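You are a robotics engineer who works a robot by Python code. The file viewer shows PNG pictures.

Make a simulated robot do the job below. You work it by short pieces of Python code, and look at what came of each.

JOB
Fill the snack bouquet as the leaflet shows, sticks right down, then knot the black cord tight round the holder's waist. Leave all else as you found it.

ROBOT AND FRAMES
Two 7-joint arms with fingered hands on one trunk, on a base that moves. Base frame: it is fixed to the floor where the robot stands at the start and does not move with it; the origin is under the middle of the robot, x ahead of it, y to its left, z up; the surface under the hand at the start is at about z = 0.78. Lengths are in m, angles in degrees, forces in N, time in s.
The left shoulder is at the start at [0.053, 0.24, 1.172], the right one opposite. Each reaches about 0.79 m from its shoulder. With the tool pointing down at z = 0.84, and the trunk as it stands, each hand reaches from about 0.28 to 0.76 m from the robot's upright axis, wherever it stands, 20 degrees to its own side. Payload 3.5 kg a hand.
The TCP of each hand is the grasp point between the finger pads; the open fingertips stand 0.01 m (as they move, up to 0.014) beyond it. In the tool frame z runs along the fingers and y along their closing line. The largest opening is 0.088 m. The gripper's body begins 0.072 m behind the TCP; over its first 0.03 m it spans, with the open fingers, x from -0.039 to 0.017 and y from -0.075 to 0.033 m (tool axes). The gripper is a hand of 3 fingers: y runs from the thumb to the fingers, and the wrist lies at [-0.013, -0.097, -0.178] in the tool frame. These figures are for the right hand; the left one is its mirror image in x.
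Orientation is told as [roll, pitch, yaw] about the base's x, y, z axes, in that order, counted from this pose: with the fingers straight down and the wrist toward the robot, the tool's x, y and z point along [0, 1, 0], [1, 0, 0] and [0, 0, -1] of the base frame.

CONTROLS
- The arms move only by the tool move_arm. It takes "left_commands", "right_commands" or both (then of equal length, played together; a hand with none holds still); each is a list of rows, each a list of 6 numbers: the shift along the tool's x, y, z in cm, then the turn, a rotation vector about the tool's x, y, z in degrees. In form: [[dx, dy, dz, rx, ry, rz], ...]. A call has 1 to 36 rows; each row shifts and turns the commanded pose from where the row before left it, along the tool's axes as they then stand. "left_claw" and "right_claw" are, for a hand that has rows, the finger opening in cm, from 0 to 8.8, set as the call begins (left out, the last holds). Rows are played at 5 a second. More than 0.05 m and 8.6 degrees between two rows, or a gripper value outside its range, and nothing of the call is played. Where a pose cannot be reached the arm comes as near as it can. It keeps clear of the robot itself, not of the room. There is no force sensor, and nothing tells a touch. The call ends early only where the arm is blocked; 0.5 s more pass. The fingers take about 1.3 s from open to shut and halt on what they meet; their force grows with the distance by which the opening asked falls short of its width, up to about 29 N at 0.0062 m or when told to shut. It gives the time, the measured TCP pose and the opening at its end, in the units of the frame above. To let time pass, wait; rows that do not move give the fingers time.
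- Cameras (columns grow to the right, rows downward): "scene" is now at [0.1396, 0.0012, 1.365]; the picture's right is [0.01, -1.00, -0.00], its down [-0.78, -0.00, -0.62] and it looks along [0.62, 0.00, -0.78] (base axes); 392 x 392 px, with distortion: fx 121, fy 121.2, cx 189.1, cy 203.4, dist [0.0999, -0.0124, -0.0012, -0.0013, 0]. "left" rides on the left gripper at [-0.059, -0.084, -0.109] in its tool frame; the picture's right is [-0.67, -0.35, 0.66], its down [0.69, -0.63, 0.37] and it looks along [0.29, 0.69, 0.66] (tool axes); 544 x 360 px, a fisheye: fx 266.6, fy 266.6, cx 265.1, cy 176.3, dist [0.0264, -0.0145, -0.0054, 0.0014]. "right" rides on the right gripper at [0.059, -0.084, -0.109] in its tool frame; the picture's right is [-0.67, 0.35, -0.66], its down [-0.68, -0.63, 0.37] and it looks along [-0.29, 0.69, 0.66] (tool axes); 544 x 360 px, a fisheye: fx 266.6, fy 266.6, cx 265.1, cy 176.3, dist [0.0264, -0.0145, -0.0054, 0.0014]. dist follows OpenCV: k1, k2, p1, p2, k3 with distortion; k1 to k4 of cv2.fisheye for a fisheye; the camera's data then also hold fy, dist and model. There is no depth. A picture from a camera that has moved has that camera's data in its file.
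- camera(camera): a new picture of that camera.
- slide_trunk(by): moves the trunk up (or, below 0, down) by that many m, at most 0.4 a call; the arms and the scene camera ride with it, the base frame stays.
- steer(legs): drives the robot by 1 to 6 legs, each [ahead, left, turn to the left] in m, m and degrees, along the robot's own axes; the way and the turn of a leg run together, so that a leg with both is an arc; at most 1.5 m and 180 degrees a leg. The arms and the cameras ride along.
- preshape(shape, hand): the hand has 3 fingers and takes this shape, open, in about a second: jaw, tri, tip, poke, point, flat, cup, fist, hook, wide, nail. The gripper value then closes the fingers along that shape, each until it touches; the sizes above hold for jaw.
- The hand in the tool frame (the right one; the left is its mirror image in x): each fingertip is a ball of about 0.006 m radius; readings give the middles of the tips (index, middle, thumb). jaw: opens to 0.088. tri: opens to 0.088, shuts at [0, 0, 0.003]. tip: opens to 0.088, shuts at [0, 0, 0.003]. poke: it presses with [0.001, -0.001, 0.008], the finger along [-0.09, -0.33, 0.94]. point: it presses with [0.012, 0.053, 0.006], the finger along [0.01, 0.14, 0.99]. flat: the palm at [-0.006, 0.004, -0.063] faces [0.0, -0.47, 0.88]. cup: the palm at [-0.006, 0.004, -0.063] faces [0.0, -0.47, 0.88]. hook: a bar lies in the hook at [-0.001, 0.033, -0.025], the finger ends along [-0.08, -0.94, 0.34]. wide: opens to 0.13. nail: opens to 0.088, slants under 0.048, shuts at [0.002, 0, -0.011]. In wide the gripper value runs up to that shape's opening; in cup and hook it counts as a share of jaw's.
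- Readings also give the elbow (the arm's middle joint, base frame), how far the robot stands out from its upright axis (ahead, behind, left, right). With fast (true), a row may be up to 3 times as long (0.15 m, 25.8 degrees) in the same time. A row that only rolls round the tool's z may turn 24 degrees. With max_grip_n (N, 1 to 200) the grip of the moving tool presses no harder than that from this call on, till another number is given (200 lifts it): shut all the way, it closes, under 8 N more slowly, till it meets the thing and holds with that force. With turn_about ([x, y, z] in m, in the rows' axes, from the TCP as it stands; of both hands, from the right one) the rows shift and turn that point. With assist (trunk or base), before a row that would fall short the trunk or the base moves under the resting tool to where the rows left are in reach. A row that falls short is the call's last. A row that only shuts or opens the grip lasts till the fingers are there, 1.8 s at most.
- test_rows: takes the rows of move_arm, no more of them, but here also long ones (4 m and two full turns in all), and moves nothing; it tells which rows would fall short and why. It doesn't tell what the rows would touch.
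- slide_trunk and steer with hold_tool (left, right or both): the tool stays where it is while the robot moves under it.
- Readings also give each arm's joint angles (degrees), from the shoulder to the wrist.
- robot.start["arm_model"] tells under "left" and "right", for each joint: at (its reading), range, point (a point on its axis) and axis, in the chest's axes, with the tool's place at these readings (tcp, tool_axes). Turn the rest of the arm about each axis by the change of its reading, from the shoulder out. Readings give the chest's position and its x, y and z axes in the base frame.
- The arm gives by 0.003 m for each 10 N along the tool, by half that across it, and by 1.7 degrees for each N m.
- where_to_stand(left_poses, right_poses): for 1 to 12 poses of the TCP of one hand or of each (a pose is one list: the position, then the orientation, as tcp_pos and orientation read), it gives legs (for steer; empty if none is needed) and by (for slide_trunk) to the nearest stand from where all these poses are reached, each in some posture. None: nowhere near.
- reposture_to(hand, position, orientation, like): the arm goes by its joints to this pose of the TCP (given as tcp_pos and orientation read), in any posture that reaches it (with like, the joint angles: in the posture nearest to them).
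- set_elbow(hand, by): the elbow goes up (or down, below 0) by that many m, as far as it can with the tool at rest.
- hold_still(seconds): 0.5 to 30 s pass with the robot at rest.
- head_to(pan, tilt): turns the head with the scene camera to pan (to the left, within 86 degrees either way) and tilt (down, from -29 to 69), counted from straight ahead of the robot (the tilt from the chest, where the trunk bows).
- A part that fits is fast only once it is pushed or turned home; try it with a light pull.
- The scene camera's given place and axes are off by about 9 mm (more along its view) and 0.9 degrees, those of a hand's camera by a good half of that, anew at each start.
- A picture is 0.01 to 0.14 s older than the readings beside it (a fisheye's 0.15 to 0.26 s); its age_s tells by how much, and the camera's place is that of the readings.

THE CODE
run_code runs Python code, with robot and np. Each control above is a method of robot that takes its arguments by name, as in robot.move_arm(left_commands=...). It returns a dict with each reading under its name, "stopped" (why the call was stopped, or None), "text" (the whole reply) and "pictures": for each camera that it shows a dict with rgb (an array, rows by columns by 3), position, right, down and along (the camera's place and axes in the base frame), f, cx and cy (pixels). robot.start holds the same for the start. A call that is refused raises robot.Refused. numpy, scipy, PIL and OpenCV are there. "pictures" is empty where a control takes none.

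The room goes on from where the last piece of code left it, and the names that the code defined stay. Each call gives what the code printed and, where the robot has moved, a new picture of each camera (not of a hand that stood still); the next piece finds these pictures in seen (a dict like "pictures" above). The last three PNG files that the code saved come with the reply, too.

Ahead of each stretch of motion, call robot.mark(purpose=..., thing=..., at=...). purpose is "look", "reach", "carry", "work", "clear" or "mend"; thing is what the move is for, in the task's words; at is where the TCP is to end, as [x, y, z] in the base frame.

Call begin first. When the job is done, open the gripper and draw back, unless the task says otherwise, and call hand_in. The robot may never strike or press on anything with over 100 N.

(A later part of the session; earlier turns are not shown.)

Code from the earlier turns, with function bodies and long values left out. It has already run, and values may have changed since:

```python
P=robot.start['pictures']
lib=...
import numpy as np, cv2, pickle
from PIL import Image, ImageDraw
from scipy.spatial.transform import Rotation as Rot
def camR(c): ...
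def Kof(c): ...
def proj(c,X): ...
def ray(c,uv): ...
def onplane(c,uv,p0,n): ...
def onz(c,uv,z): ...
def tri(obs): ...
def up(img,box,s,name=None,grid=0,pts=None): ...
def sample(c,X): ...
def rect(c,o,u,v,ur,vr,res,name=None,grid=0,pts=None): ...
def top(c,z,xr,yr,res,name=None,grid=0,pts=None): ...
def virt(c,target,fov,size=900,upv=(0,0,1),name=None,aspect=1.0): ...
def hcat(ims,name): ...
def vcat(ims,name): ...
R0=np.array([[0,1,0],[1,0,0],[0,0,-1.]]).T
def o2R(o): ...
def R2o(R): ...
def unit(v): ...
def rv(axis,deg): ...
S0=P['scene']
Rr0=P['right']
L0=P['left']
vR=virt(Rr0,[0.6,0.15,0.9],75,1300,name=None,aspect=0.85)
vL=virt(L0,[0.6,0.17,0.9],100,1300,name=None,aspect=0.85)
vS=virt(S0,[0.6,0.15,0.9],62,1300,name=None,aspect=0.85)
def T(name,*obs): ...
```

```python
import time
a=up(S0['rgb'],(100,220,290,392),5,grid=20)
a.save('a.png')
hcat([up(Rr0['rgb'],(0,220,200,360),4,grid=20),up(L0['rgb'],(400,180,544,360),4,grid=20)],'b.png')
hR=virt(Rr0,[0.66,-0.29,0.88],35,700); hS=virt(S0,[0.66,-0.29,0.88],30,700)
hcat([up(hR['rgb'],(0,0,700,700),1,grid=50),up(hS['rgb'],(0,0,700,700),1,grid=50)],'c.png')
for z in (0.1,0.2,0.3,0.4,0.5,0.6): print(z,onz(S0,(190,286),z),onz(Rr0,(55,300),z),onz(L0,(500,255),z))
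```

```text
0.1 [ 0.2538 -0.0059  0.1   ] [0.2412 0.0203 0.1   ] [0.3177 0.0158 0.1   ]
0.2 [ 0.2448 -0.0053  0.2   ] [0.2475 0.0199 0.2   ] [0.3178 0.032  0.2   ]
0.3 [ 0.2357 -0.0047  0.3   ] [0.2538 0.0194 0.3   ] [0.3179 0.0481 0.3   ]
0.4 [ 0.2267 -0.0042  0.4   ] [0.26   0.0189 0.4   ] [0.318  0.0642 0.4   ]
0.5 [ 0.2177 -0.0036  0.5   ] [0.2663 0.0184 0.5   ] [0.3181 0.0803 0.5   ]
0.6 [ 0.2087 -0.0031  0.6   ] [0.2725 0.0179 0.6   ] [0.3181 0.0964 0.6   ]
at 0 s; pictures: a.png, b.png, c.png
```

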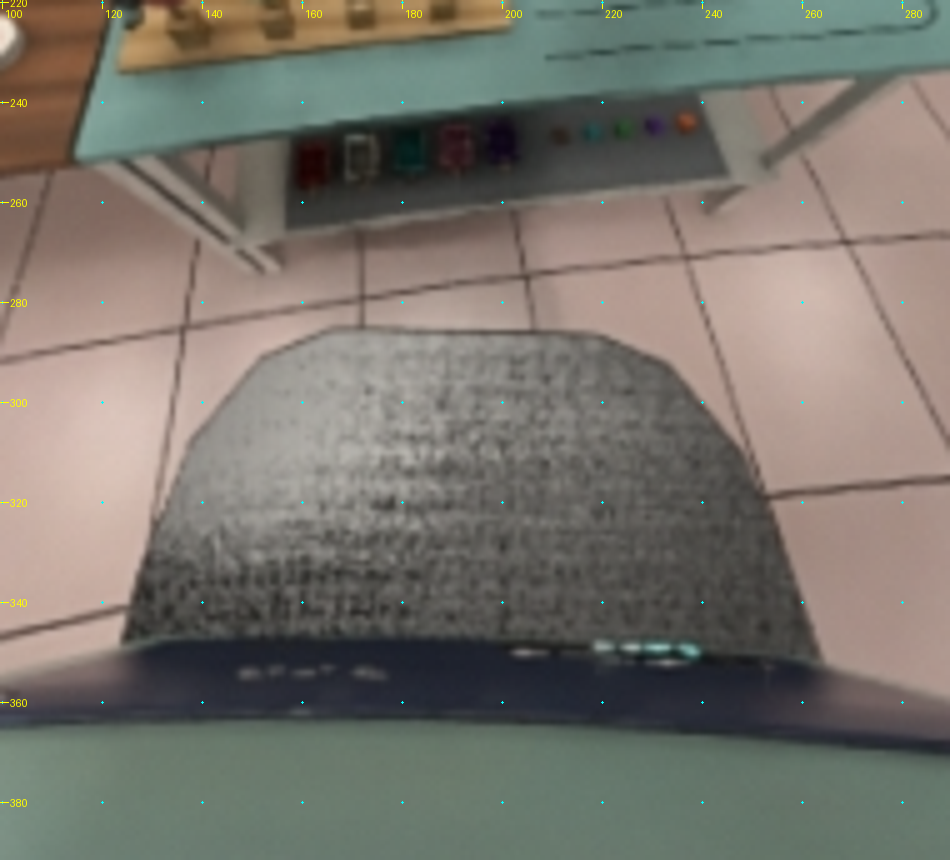

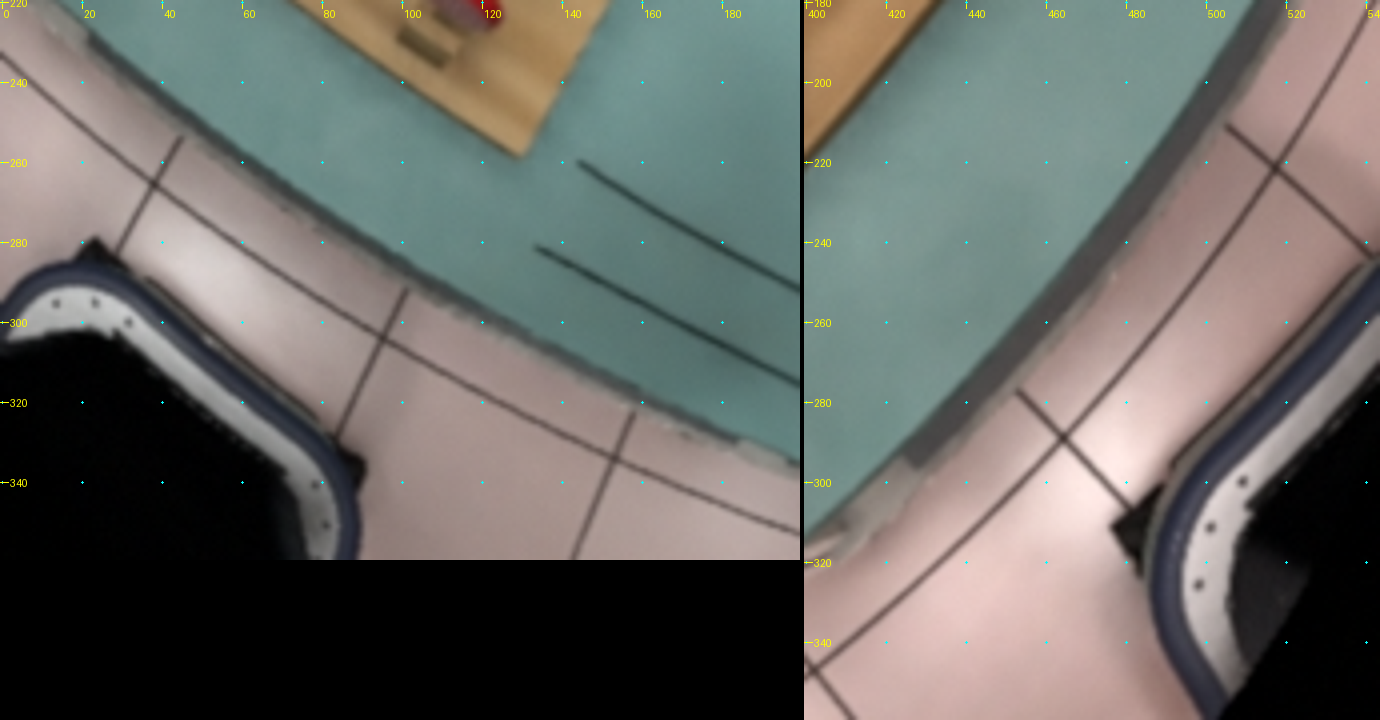

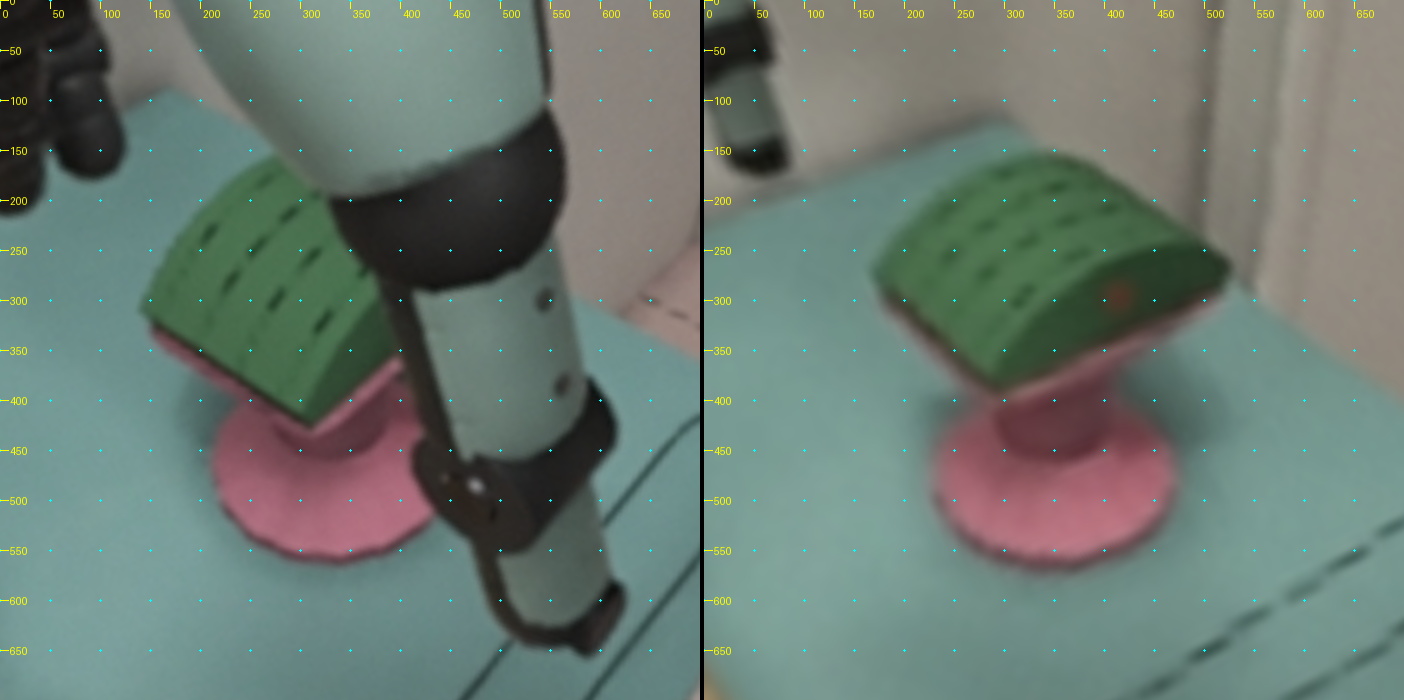

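```python
T('FL',(hR,(312,428)),(hS,(298,390)))
T('BL',(hR,(141,310)),(hS,(168,272)))
T('slot f',(hR,(322,320)),(hS,(318,297)))
T('slot 2',(hR,(277,298)),(hS,(283,273)))
T('slot 3',(hR,(231,281)),(hS,(248,258)))
T('slot 4',(hR,(210,232)),(hS,(243,222)))
print('FR',onz(hS,(528,268),0.91))
for z in (0.0,0.1,0.2,0.3,0.4): print(z,onz(S0,(200,261),z),onz(S0,(153,273),z),onz(S0,(241,262),z))
lib2=r'''
AM=robot.start['arm_model']
def fk(hand,q,full=False):
    m=AM[hand]; R=np.eye(3); t=np.zeros(3); pts=[]; axs=[]
    for p,a,q0,qi in zip(m['point'],m['axis'],m['at'],q):
        p=np.array(p); a=unit(a); pts.append(R@p+t); axs.append(R@a)
        Ri=rv(a,qi-q0); t=R@(p-Ri@p)+t; R=R@Ri
    Ta=np.array(m['tool_axes']).T; U,_,Vt=np.linalg.svd(Ta); Ta=U@Vt
    P_=R@np.array(m['tcp'])+t; Rt=R@Ta
    return (P_,Rt,np.array(pts),np.array(axs)) if full else (P_,Rt)
def ik(hand,p,R,chest,q0,iters=80,margin=4):
    cp,cR=chest; pl=cR.T@(np.array(p)-cp); Rl=cR.T@R
    q=np.array(q0,float); rg=np.array(AM[hand]['range']); lo_=rg[:,0]+margin; hi_=rg[:,1]-margin
    for i in range(iters):
        P_,Rt,pts,axs=fk(hand,q,True)
        e=np.r_[pl-P_,0.3*Rot.from_matrix(Rl@Rt.T).as_rotvec()]
        if np.linalg.norm(e)<2e-4: break
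        J=np.vstack([np.cross(axs,P_-pts).T,0.3*axs.T])
        n=np.linalg.norm(e); 
        if n>0.05: e=e*0.05/n
        w=np.ones(7)
        for k in range(2):
            Jw=J*w; dq=np.degrees(w*(Jw.T@np.linalg.solve(Jw@Jw.T+2e-4*np.eye(6),e)))
            bad=((q+dq)<lo_)&(dq<0)|((q+dq)>hi_)&(dq>0)
            if not bad.any(): break
            w[bad]=0.02
        q=np.clip(q+dq,lo_,hi_)
    P_,Rt,pts,axs=fk(hand,q,True)
    err=np.linalg.norm(np.r_[pl-P_,0.3*Rot.from_matrix(Rl@Rt.T).as_rotvec()])
    return q,err,pts@cR.T+cp
def chest_of(r):
    M=np.array(r['chest axes']).T; U,_,Vt=np.linalg.svd(M)
    return np.array(r['chest position']),U@Vt
'''
open('lib2.py','w').write(lib2); exec(lib2)
ch=chest_of(robot.start)
for h in('left','right'):
    p,R=fk(h,robot.start[h+'_joint angles']); print(h,ch[0]+ch[1]@p,R2o(ch[1]@R))
print(robot.where_to_stand(right_poses=[[0.66,0.30,1.08,0,0,6.4],[0.69,0.05,1.08,0,0,6.4],[0.70,-0.29,1.27,0,0,6.4],[0.70,-0.42,1.22,-25,0,6.4],[0.68,-0.15,1.22,25,0,6.4],[0.44,0.27,0.9,0,0,6.4]]))
```

```text
FL [ 0.6161 -0.2286  0.903 ] [array([ 6.8, -8.3]), array([-8.,  7.])]
BL [ 0.7519 -0.2115  0.9024] [array([ 5.4, -6.3]), array([-6.1,  5.3])]
slot f [ 0.6495 -0.2621  0.9337] [array([ 2.5, -3.7]), array([-3. ,  3.3])]
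slot 2 [ 0.6803 -0.256   0.9325] [array([ 2.8, -4. ]), array([-3.3,  3.5])]
slot 3 [ 0.7192 -0.2525  0.9205] [array([ 2.3, -3.4]), array([-2.8,  2.9])]
slot 4 [ 0.7753 -0.2766  0.9069] [array([ 0.6, -1. ]), array([-0.8,  0.9])]
FR [ 0.6437 -0.4029  0.91  ]
0.0 [ 0.4668 -0.109   0.    ] [0.364  0.3508 0.    ] [ 0.4674 -0.5236  0.    ]
0.1 [ 0.4428 -0.1009  0.1   ] [0.3476 0.3252 0.1   ] [ 0.4434 -0.4852  0.1   ]
0.2 [ 0.4188 -0.0928  0.2   ] [0.3311 0.2996 0.2   ] [ 0.4194 -0.4467  0.2   ]
0.3 [ 0.3949 -0.0847  0.3   ] [0.3147 0.274  0.3   ] [ 0.3954 -0.4083  0.3   ]
0.4 [ 0.3709 -0.0767  0.4   ] [0.2982 0.2484 0.4   ] [ 0.3714 -0.3698  0.4   ]
left [0.4    0.2331 0.9841] [ 0.0759 -0.0669 -0.0175]
right [ 0.3999 -0.0444  1.2457] [0.0506 0.0047 0.1002]
{'stopped': None, 'text': 'legs: [[0.15, 0.075, 0.0], [0.0, 0.0, 30.0]]\nby: 0.0', 'legs': [[0.15, 0.075, 0.0], [0.0, 0.0, 30.0]], 'by': 0.0, 'pictures': {}}
at 0 s; pictures: scene
```

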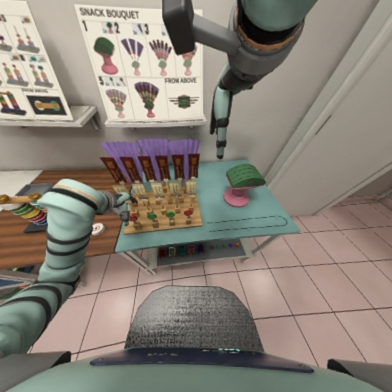

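```python
a=virt(L0,L0['position']+ray(L0,(55,28)),22,700); b=virt(Rr0,Rr0['position']+ray(Rr0,(305,22)),18,700)
hcat([Image.fromarray(a['rgb']),Image.fromarray(b['rgb'])],'a.png')
acc=[robot.camera(camera='scene')['pictures']['scene']['rgb'].astype(float) for i in range(8)]
Sa=dict(S0); Sa['rgb']=np.mean(acc,0).round().astype(np.uint8)
v=virt(Sa,Sa['position']+ray(Sa,(143,70)),50,1200,name='b.png')
```

```text
at 0 s; pictures: a.png, b.png
```

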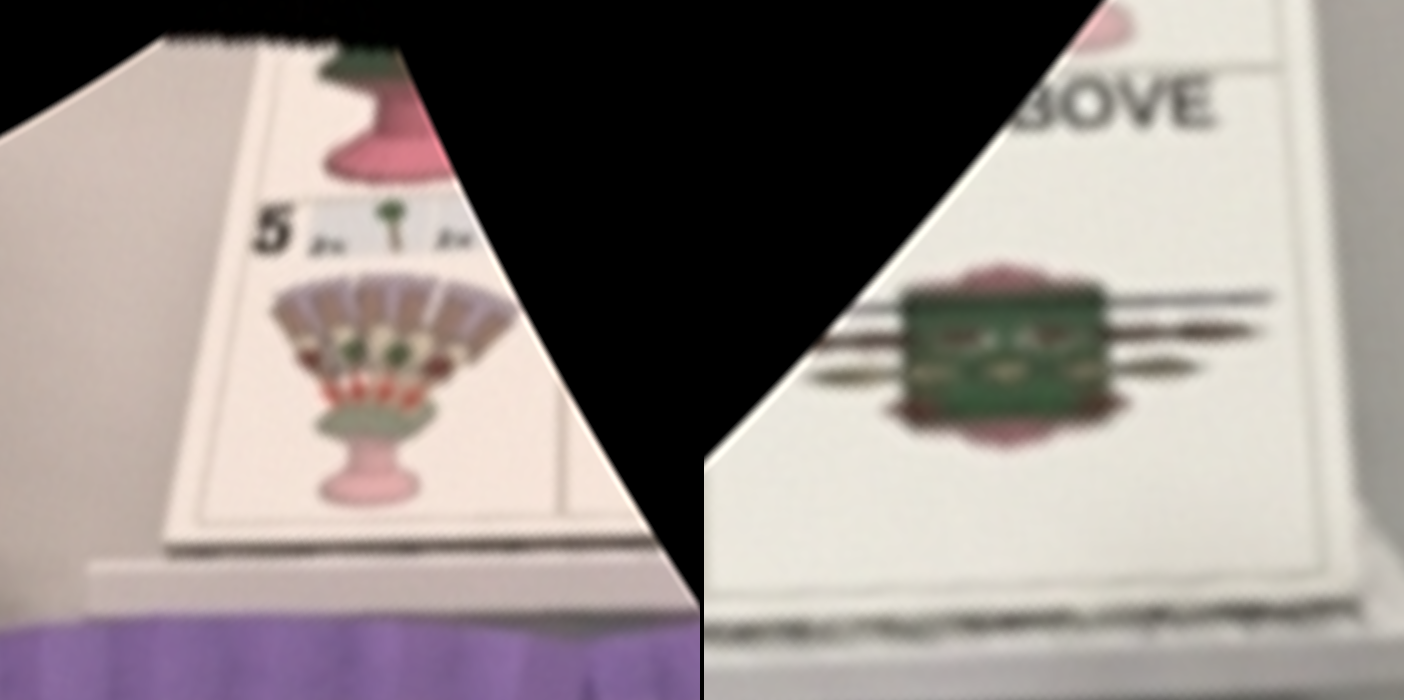

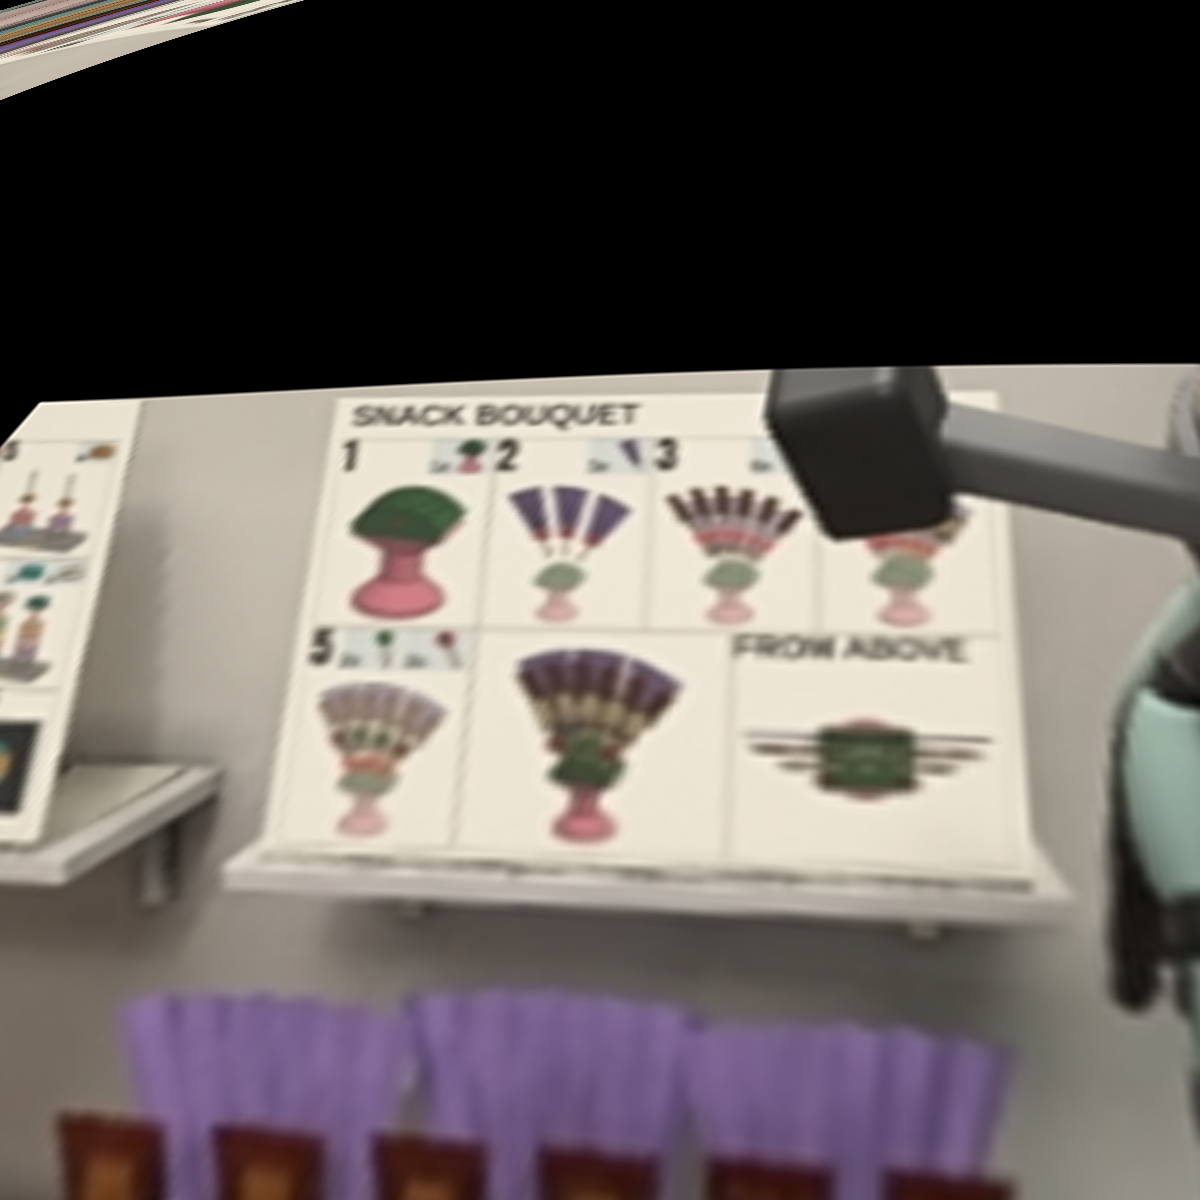

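```python
YAW=6.4; H=np.array([0.655,-0.285,0]); RT=rv([0,0,1],YAW)
def W(u,v,z): return H+RT@np.array([u,v,z],float)
def Tb(X): return (np.asarray(X)-H)@RT
def Ori(roll=0,pitch=0,yaw=0):
    # roll>0: the top (wrist) leans to the right ; pitch>0: fingers swing forward
    return RT@rv([0,0,1],yaw)@rv([1,0,0],roll)@rv([0,1,0],-pitch)@R0
def chest_at(u,v,dz,head=0):
    Rb=rv([0,0,1],YAW+head)
    return W(u,v,0)+Rb@np.array([0.007,0,1.1736+dz]), Rb@ch[1]
poses={'fanL':(W(0.07,0.58,1.08),Ori(0)),'fanL up':(W(0.07,0.58,1.40),Ori(0)),'fanL r':(W(0.07,0.58,1.08),Ori(15)),'fanR':(W(0.07,0.32,1.08),Ori(0)),'barL':(W(-0.005,0.61,1.08),Ori(0)),
'lolL':(W(-0.155,0.58,0.9),Ori(0,20)),'lolR':(W(-0.155,0.32,0.9),Ori(0,20)),'cornL':(W(-0.08,0.6,1.01),Ori(0,10)),
'slot fanR':(W(0.05,-0.154,1.215),Ori(22)),'slot fanR r':(W(0.05,-0.154,1.215),Ori(7)),'slot fan0':(W(0.05,0,1.25),Ori(0)),'slot fanL':(W(0.05,0.154,1.215),Ori(-22)),'slot barR':(W(0.017,-0.185,1.2),Ori(27)),'slot barR r':(W(0.017,-0.185,1.2),Ori(10)),'slot lolR':(W(-0.05,-0.09,1.03),Ori(22,20))}
seeds=[[133,57,78,113,118,-108,128],[90,40,40,80,100,-100,100],[70,30,20,70,100,-120,100],[100,80,80,70,60,-80,90]]
for v0,dz in ((0.0,0.1),(0.0,0.2),(-0.05,0.15)):
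    print('stand',v0,dz); c_=chest_at(-0.51,v0,dz)
    for k,(p,R) in poses.items():
        res=[ik('left',p,R,c_,s) for s in seeds]; b=min(res,key=lambda r:round(r[1],3))
        print('  %-12s'%k,np.round(b[0]),round(b[1],4),Tb(b[2][3]).round(2))
for px in [(300,215),(340,200),(390,190),(200,163),(247,160)]: print(px,onz(S0,px,0.0),onz(S0,px,0.78))
```

```text
stand 0.0 0.1
  fanL         [  58.   38.   50.   53.   43. -106.   -9.] 0.0001 [-0.22  0.4   1.17]
  fanL up      [ 110.   66.  -26.   13.   87. -108.    4.] 0.0258 [-0.24  0.41  1.43]
  fanL r       [  54.   31.   46.   66.   34. -102.  -14.] 0.0 [-0.22  0.37  1.13]
  fanR         [  48.    9.   27.   96.   47. -127.   31.] 0.0 [-0.23  0.26  1.07]
  barL         [  50.   37.   58.   68.   54. -122.   -6.] 0.0 [-0.24  0.41  1.13]
  lolL         [  48.   14.  113.   91.   58. -127.  -53.] 0.0 [-0.26  0.31  1.06]
  lolR         [-14. -15.  26. 129.  49. -69. -21.] 0.0 [-0.54  0.17  0.98]
  cornL        [  44.   22.   80.   89.   58. -127.  -21.] 0.0 [-0.26  0.35  1.07]
  slot fanR    [ 122.  -14.  -80.   17.  102. -107.   81.] 0.0092 [-0.24  0.02  1.35]
  slot fanR r  [ 116.    1.  -74.   42.  100. -103.   95.] 0.0001 [-0.19  0.08  1.36]
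  slot fan0    [  92.   25.  -43.   84.   95. -132.  108.] 0.0 [-0.14  0.25  1.29]
  slot fanL    [  60.   21.    4.  102.   90. -142.   91.] 0.0 [-0.19  0.29  1.13]
  slot barR    [ 125.  -19.  -90.   18.  113. -110.   86.] 0.0188 [-0.25  0.    1.34]
  slot barR r  [ 109.  -11.  -48.   38.   76. -119.   99.] 0.0001 [-0.21  0.05  1.31]
  slot lolR    [  64.   -1.  -65.   90.   47. -144.  117.] 0.0 [-0.21  0.15  1.11]
stand 0.0 0.2
  fanL         [ 54.  34.  57.  45.  34. -89. -23.] 0.0001 [-0.23  0.39  1.24]
  fanL up      [  88.   58.   24.   29.   56. -116.    5.] 0.0001 [-0.22  0.42  1.44]
  fanL r       [ 49.  26.  52.  60.  25. -84. -25.] 0.0 [-0.23  0.35  1.2 ]
  fanR         [  48.   -8.   45.   92.   21. -103.    0.] 0.0 [-0.25  0.19  1.15]
  barL         [  45.   31.   63.   62.   44. -105.  -21.] 0.0 [-0.26  0.39  1.2 ]
  lolL         [  40.   15.  116.   71.   52. -106.  -73.] 0.0 [-0.29  0.32  1.13]
  lolR         [-13. -17.  30. 109.  55. -52. -45.] 0.0 [-0.53  0.16  1.09]
  cornL        [  43.   18.   89.   78.   46. -108.  -43.] 0.0 [-0.27  0.33  1.15]
  slot fanR    [112. -18. -89.  17.  99. -98.  83.] 0.0039 [-0.23  0.02  1.39]
  slot fanR r  [  92.   -8.  -46.   47.   61. -111.   95.] 0.0001 [-0.19  0.08  1.34]
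  slot fan0    [  84.   27.  -52.   90.   84. -117.  107.] 0.0001 [-0.15  0.27  1.35]
  slot fanL    [  50.   -5.   21.  105.   58. -135.   59.] 0.0 [-0.24  0.19  1.17]
  slot barR    [ 113.  -19.  -90.   26.  100. -105.   93.] 0.02 [-0.24  0.01  1.4 ]
  slot barR r  [  95.  -14.  -52.   42.   64. -112.  100.] 0.0001 [-0.2   0.05  1.35]
  slot lolR    [  45.   -8.  -62.   78.  111.  116. -162.] 0.0 [-0.28  0.15  1.14]
stand -0.05 0.15
  fanL         [ 62.  52.  39.  19.  46. -79. -27.] 0.0001 [-0.23  0.39  1.27]
  fanL up      [ 102.   67.   -3.   12.   69. -104.   -5.] 0.0342 [-0.24  0.38  1.45]
  fanL r       [ 55.  37.  50.  49.  29. -85. -27.] 0.0001 [-0.23  0.35  1.2 ]
  fanR         [  49.    4.   43.   91.   34. -115.    8.] 0.0001 [-0.23  0.19  1.12]
  barL         [  46.   47.   52.   47.   55. -101.  -19.] 0.0001 [-0.27  0.4   1.2 ]
  lolL         [  39.   23.  110.   68.   55. -110.  -63.] 0.0 [-0.3   0.31  1.09]
  lolR         [  67.  -17.  137.  116.   57. -118.  -76.] 0.0 [-0.23  0.08  1.14]
  cornL        [  41.   29.   83.   70.   51. -110.  -36.] 0.0001 [-0.28  0.34  1.13]
  slot fanR    [  99.   -4.  -52.   48.   75. -129.   97.] 0.0001 [-0.18  0.04  1.33]
  slot fanR r  [ 104.   11.  -70.   64.   91. -108.  105.] 0.0 [-0.15  0.1   1.37]
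  slot fan0    [  80.   30.  -38.   94.   90. -132.  105.] 0.0 [-0.15  0.24  1.28]
  slot fanL    [  52.   16.   14.  104.   83. -141.   76.] 0.0 [-0.21  0.24  1.14]
  slot barR    [ 103.  -11.  -57.   42.   79. -131.  100.] 0.0001 [-0.2   0.01  1.33]
  slot barR r  [  93.   -2.  -50.   62.   77. -130.  109.] 0.0001 [-0.17  0.06  1.3 ]
  slot lolR    [  59.    8.  -71.   96.  119.  137. -166.] 0.0 [-0.21  0.16  1.14]
(300, 215) [ 1.0433 -1.3921 -0.    ] [ 0.5269 -0.5959  0.78  ]
(340, 200) [ 1.2895 -1.9985  0.    ] [ 0.6324 -0.8558  0.78  ]
(390, 190) [ 1.4649 -2.7079  0.    ] [ 0.7076 -1.1599  0.78  ]
(200, 163) [ 2.2155 -0.1955  0.    ] [ 1.0293 -0.0831  0.78  ]
(247, 160) [ 2.2933 -1.1003  0.    ] [ 1.0626 -0.4709  0.78  ]
at 0 s; pictures: none, as the robot has not moved
```

```python
lib3=r'''
LOG=[]; PICS={}
last=dict(robot.start); cmd={}
def pose(h,r=None):
    r=r or last; return np.array(r[h+'_tcp_pos'],float),o2R(r[h+'_orientation'])
def keep(r):
    global last
    for k,v in r.items():
        if k not in('pictures','text'): last[k]=v
    return r
def sync():
    for h in('left','right'): cmd[h]=pose(h)
def show(hs=('left','right')):
    for h in hs:
        p,R=pose(h); print(h,'uvz',Tb(p),'rpy(table)',R2o(RT.T@R).round(1),'gap',last[h+'_finger_gap'],'q',last[h+'_joint angles'],'elb',Tb(last[h+'_elbow']).round(2))
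    print('t',last['t'],'stopped',last.get('stopped'))
def snap(name,cams=('scene','left','right'),n=3):
    out={}
    for c in cams:
        ims=[]
        for i in range(n+1):
            r=robot.camera(camera=c); keep({k:v for k,v in r.items() if k!='stopped'}); pc=r['pictures'][c]
            if i>0: ims.append(pc['rgb'].astype(np.float32))
        d=dict(pc); d['rgb']=np.mean(ims,0).round().astype(np.uint8); d['cam']=c
        if c!='scene': d['tool']=pose(c); d['tips']=last[c+'_fingertips']
        out[c]=d
    out['read']=dict(last); PICS[name]=out
    pickle.dump(out,open('snap_%s.pkl'%name,'wb'))
    return out
def rows_from(p,R,poses):
    rows=[]
    for p2,R2 in poses:
        rows.append(list(np.r_[R.T@(p2-p)*100,np.degrees(Rot.from_matrix(R.T@R2).as_rotvec())])); p,R=p2,R2
    return [[float(x) for x in r] for r in rows]
def densify(start,wps,blend=0.04):
    """polyline with rounded corners -> dense list of (p,R)"""
    pts=[start]+list(wps); out=[]
    def lerp(a,b,t): return a[0]+(b[0]-a[0])*t, a[1]@Rot.from_rotvec(Rot.from_matrix(a[1].T@b[1]).as_rotvec()*t).as_matrix()
    def L(a,b): return max(np.linalg.norm(b[0]-a[0]),0.3*Rot.from_matrix(a[1].T@b[1]).magnitude(),1e-6)
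    cur=pts[0]
    for i in range(1,len(pts)):
        if i<len(pts)-1:
            bl=pts[i][2] if len(pts[i])>2 else blend
            a=lerp(pts[i],pts[i-1],min(0.5,bl/L(pts[i],pts[i-1]))); b=lerp(pts[i],pts[i+1],min(0.5,bl/L(pts[i],pts[i+1])))
            out+=[lerp(cur,a,t) for t in np.linspace(0,1,40,endpoint=False)]
            out+=[lerp(lerp(a,pts[i],t),lerp(pts[i],b,t),t) for t in np.linspace(0,1,20,endpoint=False)]
            cur=b
        else: out+=[lerp(cur,pts[i],t) for t in np.linspace(0,1,41)]
    return out,lerp
def plan(start,wps,step=0.04,ang=7.5,blend=0.04,n=None,ease=True):
    D,lerp=densify(start,wps,blend)
    ds=[max(np.linalg.norm(b[0]-a[0])/step,np.degrees(Rot.from_matrix(a[1].T@b[1]).magnitude())/ang) for a,b in zip(D[:-1],D[1:])]
    s=np.r_[0,np.cumsum(ds)]+np.arange(len(D))*1e-9; S=s[-1]
    if n is None: n=max(1,int(np.ceil(S+(1.4 if ease and S>1 else 0))))
    w=np.ones(n)
    if ease and n>=3: w[0]=w[-1]=0.45
    if ease and n>=6: w[1]=w[-2]=0.85
    ts=np.cumsum(w)/w.sum()*S; out=[]
    for t in ts:
        i=min(np.searchsorted(s,t,side='right')-1,len(D)-2); out.append(lerp(D[i],D[i+1],np.clip((t-s[i])/(s[i+1]-s[i]),0,1)))
    return out
def play(L=None,R=None,lc=None,rc=None,test=False,**kw):
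    """L,R: lists of poses, one per row"""
    n=max(len(L or []),len(R or [])); seq={}
    for h,x in(('left',L),('right',R)):
        if x: seq[h]=list(x)+[x[-1]]*(n-len(x))
    if test:
        a={h+'_commands':rows_from(*cmd[h],seq[h]) for h in seq}
        r=robot.test_rows(**a); print('TEST',n,r['text']); return r
    for i in range(0,n,36):
        a={h+'_commands':rows_from(*cmd[h],seq[h][i:i+36]) for h in seq}
        if i==0:
            if lc is not None:a['left_claw']=lc
            if rc is not None:a['right_claw']=rc
        r=keep(robot.move_arm(**a,**kw)); LOG.append(r['text'])
        for h in seq: cmd[h]=seq[h][i:i+36][-1]
        if r['stopped']:
            print('STOPPED',r['stopped']); 
            for h in seq: cmd[h]=pose(h)
            break
    for h in seq:
        p,Rm=pose(h); print(h,'rows',n,'err mm',(RT.T@(p-cmd[h][0])*1000).round(1),'deg',np.degrees(RT.T@Rot.from_matrix(Rm@cmd[h][1].T).as_rotvec()).round(2),'gap',last[h+'_finger_gap'])
    return r
def go(L=None,R=None,lc=None,rc=None,step=0.04,ang=7.5,blend=0.04,test=False,ease=True,**kw):
    a=plan(cmd['left'],L,step,ang,blend,ease=ease) if L else None; b=plan(cmd['right'],R,step,ang,blend,ease=ease) if R else None
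    if a and b:
        n=max(len(a),len(b)); a=plan(cmd['left'],L,step,ang,blend,n,ease); b=plan(cmd['right'],R,step,ang,blend,n,ease)
    return play(a,b,lc,rc,test,**kw)
def mark(purpose,thing,at): robot.mark(purpose=purpose,thing=thing,at=[round(float(x),3) for x in at])
'''
open('lib3.py','w').write(lib3); exec(lib3)
s0=snap('s0')
mark('reach','first fan in the rack',[0.403,0.234,1.13])
r=keep(robot.slide_trunk(by=0.15)); print(r['text']); sync()
s1=snap('s1')
```

```text
t: 2.4
left_tcp_pos: [0.4014, 0.2338, 1.132]
left_orientation: [-0.1, 0.2, 0.1]
left_finger_gap: 0.0877
left_shape: jaw
left_fingertips: [[-0.0047, 0.0492, 0.0015], [0.0088, 0.0508, 0.0031], [-0.0001, -0.0507, 0.0003]]
left_joint angles: [38.6, 68.0, -35.2, 134.8, 80.2, -104.3, 98.0]
left_elbow: [0.1724, 0.496, 1.2615]
right_tcp_pos: [0.402, -0.0438, 1.3938]
right_orientation: [-0.2, 0.3, 0.0]
right_finger_gap: 0.0877
right_shape: jaw
right_fingertips: [[0.0052, 0.0491, 0.0026], [-0.0086, 0.0494, 0.003], [0.0005, -0.0499, 0.0008]]
right_joint angles: [130.2, 54.3, -86.2, 108.4, -112.6, 97.6, -128.0]
right_elbow: [0.2257, -0.3315, 1.5675]
trunk travel left (down, up): [-0.4, 0.055]
robot x, y, heading: [-0.0012, 0.0023, 0.1]
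stands out: [0.467, 0.23, 0.564, 0.393]
chest position: [-0.0252, -0.0, 1.3268]
chest axes: [[0.9999, 0.0, -0.0106], [0.0, 1.0, -0.0008], [0.0106, 0.0008, 0.9999]]
head pan, tilt: [0.4, 45.0]
at 2 s; pictures: scene, right, left
```

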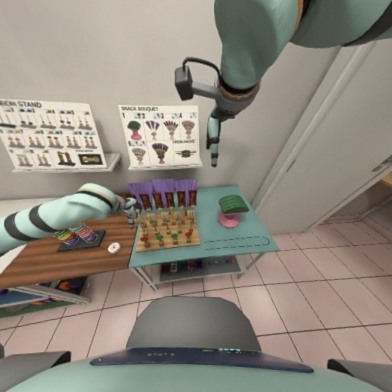

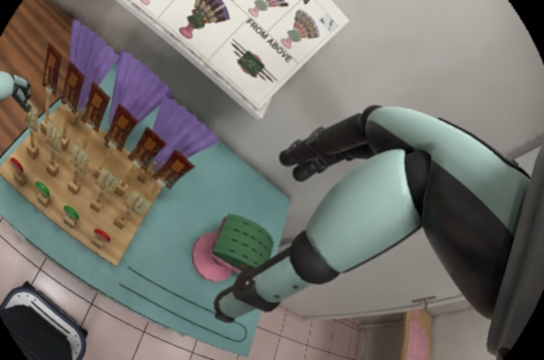

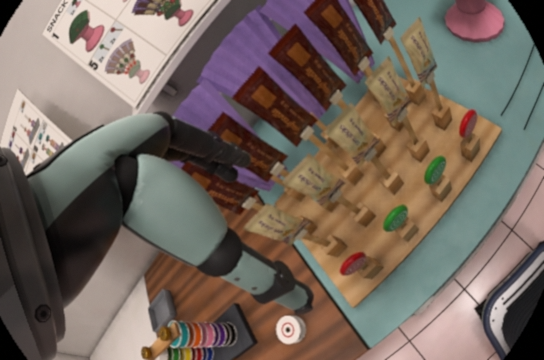

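```python
ims=[top(c,0.2,(0.0,0.6),(0.45,-0.55),0.0015,grid=0.05) for c in (s0['left'],s1['left'],s0['right'],s1['right'],s0['scene'],s1['scene'])]
vcat([hcat(ims[0:2],None),hcat(ims[2:4],None),hcat(ims[4:6],None)],'a.png')
a=virt(s1['left'],s1['left']['position']+ray(s1['left'],(135,45)),55,750); b=virt(s1['right'],s1['right']['position']+ray(s1['right'],(240,45)),50,750)
hcat([Image.fromarray(a['rgb']),Image.fromarray(b['rgb'])],'b.png')
```

```text
at 2 s; pictures: a.png, b.png
```

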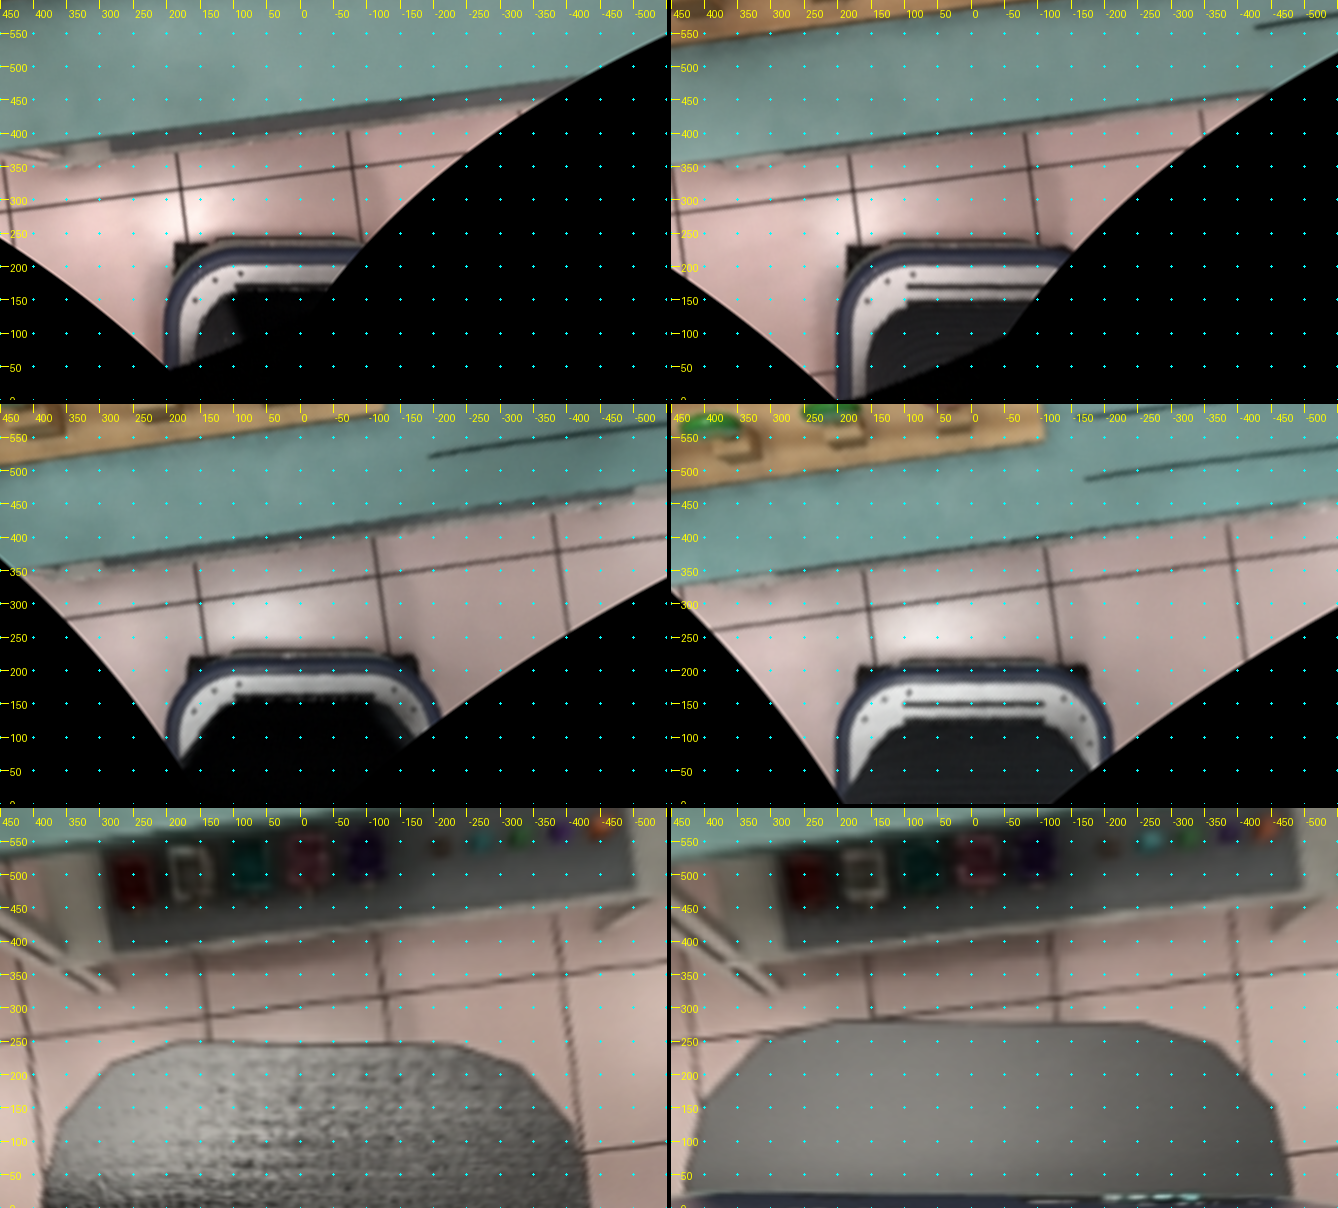

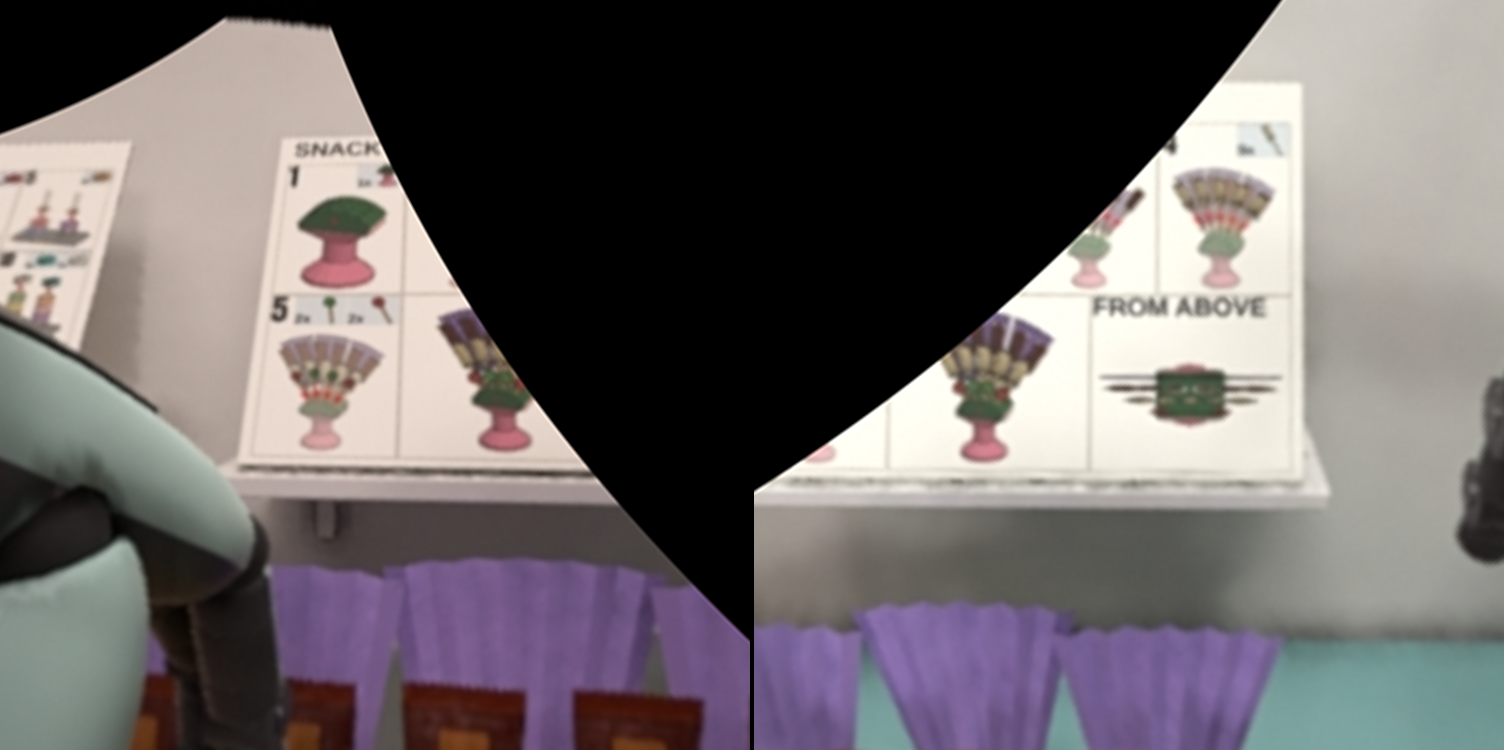

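```python
mark('reach','stand in front of the holder',[0.555,-0.081,1.13])
r=keep(robot.steer(legs=[[0.161,-0.369,6.3]])); print(r['text']); sync()
s2=snap('s2'); show(); print(Tb([*last['robot x, y, heading'][:2],0]))
```

```text
t: 5.4
left_tcp_pos: [0.5546, -0.0782, 1.1322]
left_orientation: [-0.1, 0.1, 6.2]
left_finger_gap: 0.0877
left_shape: jaw
left_fingertips: [[-0.0047, 0.0492, 0.0015], [0.0088, 0.0508, 0.0031], [-0.0001, -0.0507, 0.0003]]
left_joint angles: [38.6, 68.1, -35.0, 134.9, 80.4, -104.4, 98.0]
left_elbow: [0.2944, 0.1569, 1.2606]
right_tcp_pos: [0.5837, -0.3543, 1.394]
right_orientation: [0.1, 0.3, 6.1]
right_finger_gap: 0.0877
right_shape: jaw
right_fingertips: [[0.0052, 0.0491, 0.0026], [-0.0086, 0.0494, 0.003], [0.0005, -0.0499, 0.0008]]
right_joint angles: [130.2, 54.4, -86.1, 108.4, -112.6, 97.5, -128.0]
right_elbow: [0.4365, -0.6609, 1.5655]
trunk travel left (down, up): [-0.4, 0.054]
robot x, y, heading: [0.1785, -0.3531, 6.0]
stands out: [0.468, 0.232, 0.562, 0.395]
chest position: [0.1529, -0.3552, 1.3268]
chest axes: [[0.9944, 0.1054, -0.0113], [-0.1054, 0.9944, 0.0006], [0.0113, 0.0005, 0.9999]]
head pan, tilt: [0.4, 45.0]
left uvz [-0.0767  0.2167  1.1322] rpy(table) [-0.1  0.1 -0.2] gap 0.0877 q [38.6, 68.1, -35.0, 134.9, 80.4, -104.4, 98.0] elb [-0.31  0.48  1.26]
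right uvz [-0.0786 -0.0609  1.394 ] rpy(table) [ 0.1  0.3 -0.3] gap 0.0877 q [130.2, 54.4, -86.1, 108.4, -112.6, 97.5, -128.0] elb [-0.26 -0.35  1.57]
t 5.4 stopped None
[-0.4811 -0.0146  0.    ]
at 5 s; pictures: scene, right, left
```

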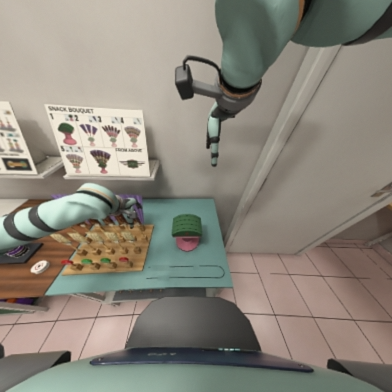

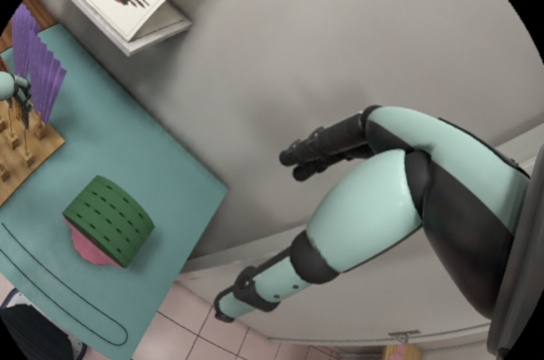

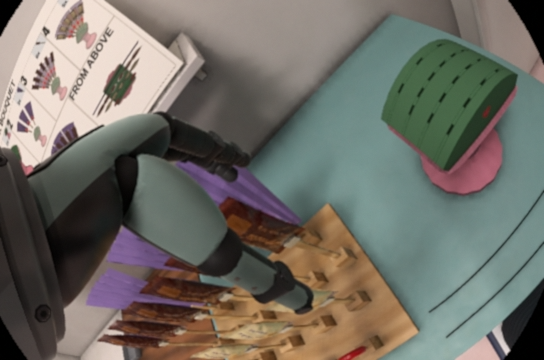

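```python
a=up(s2['left']['rgb'],(370,25,530,205),6,grid=10); a.save('a.png')
b=up(s2['right']['rgb'],(50,165,170,280),8,grid=10); b.save('b.png')
v=virt(s2['left'],s2['left']['position']+ray(s2['left'],(75,80)),55,1100,name='c.png')
```

```text
at 5 s; pictures: a.png, b.png, c.png
```

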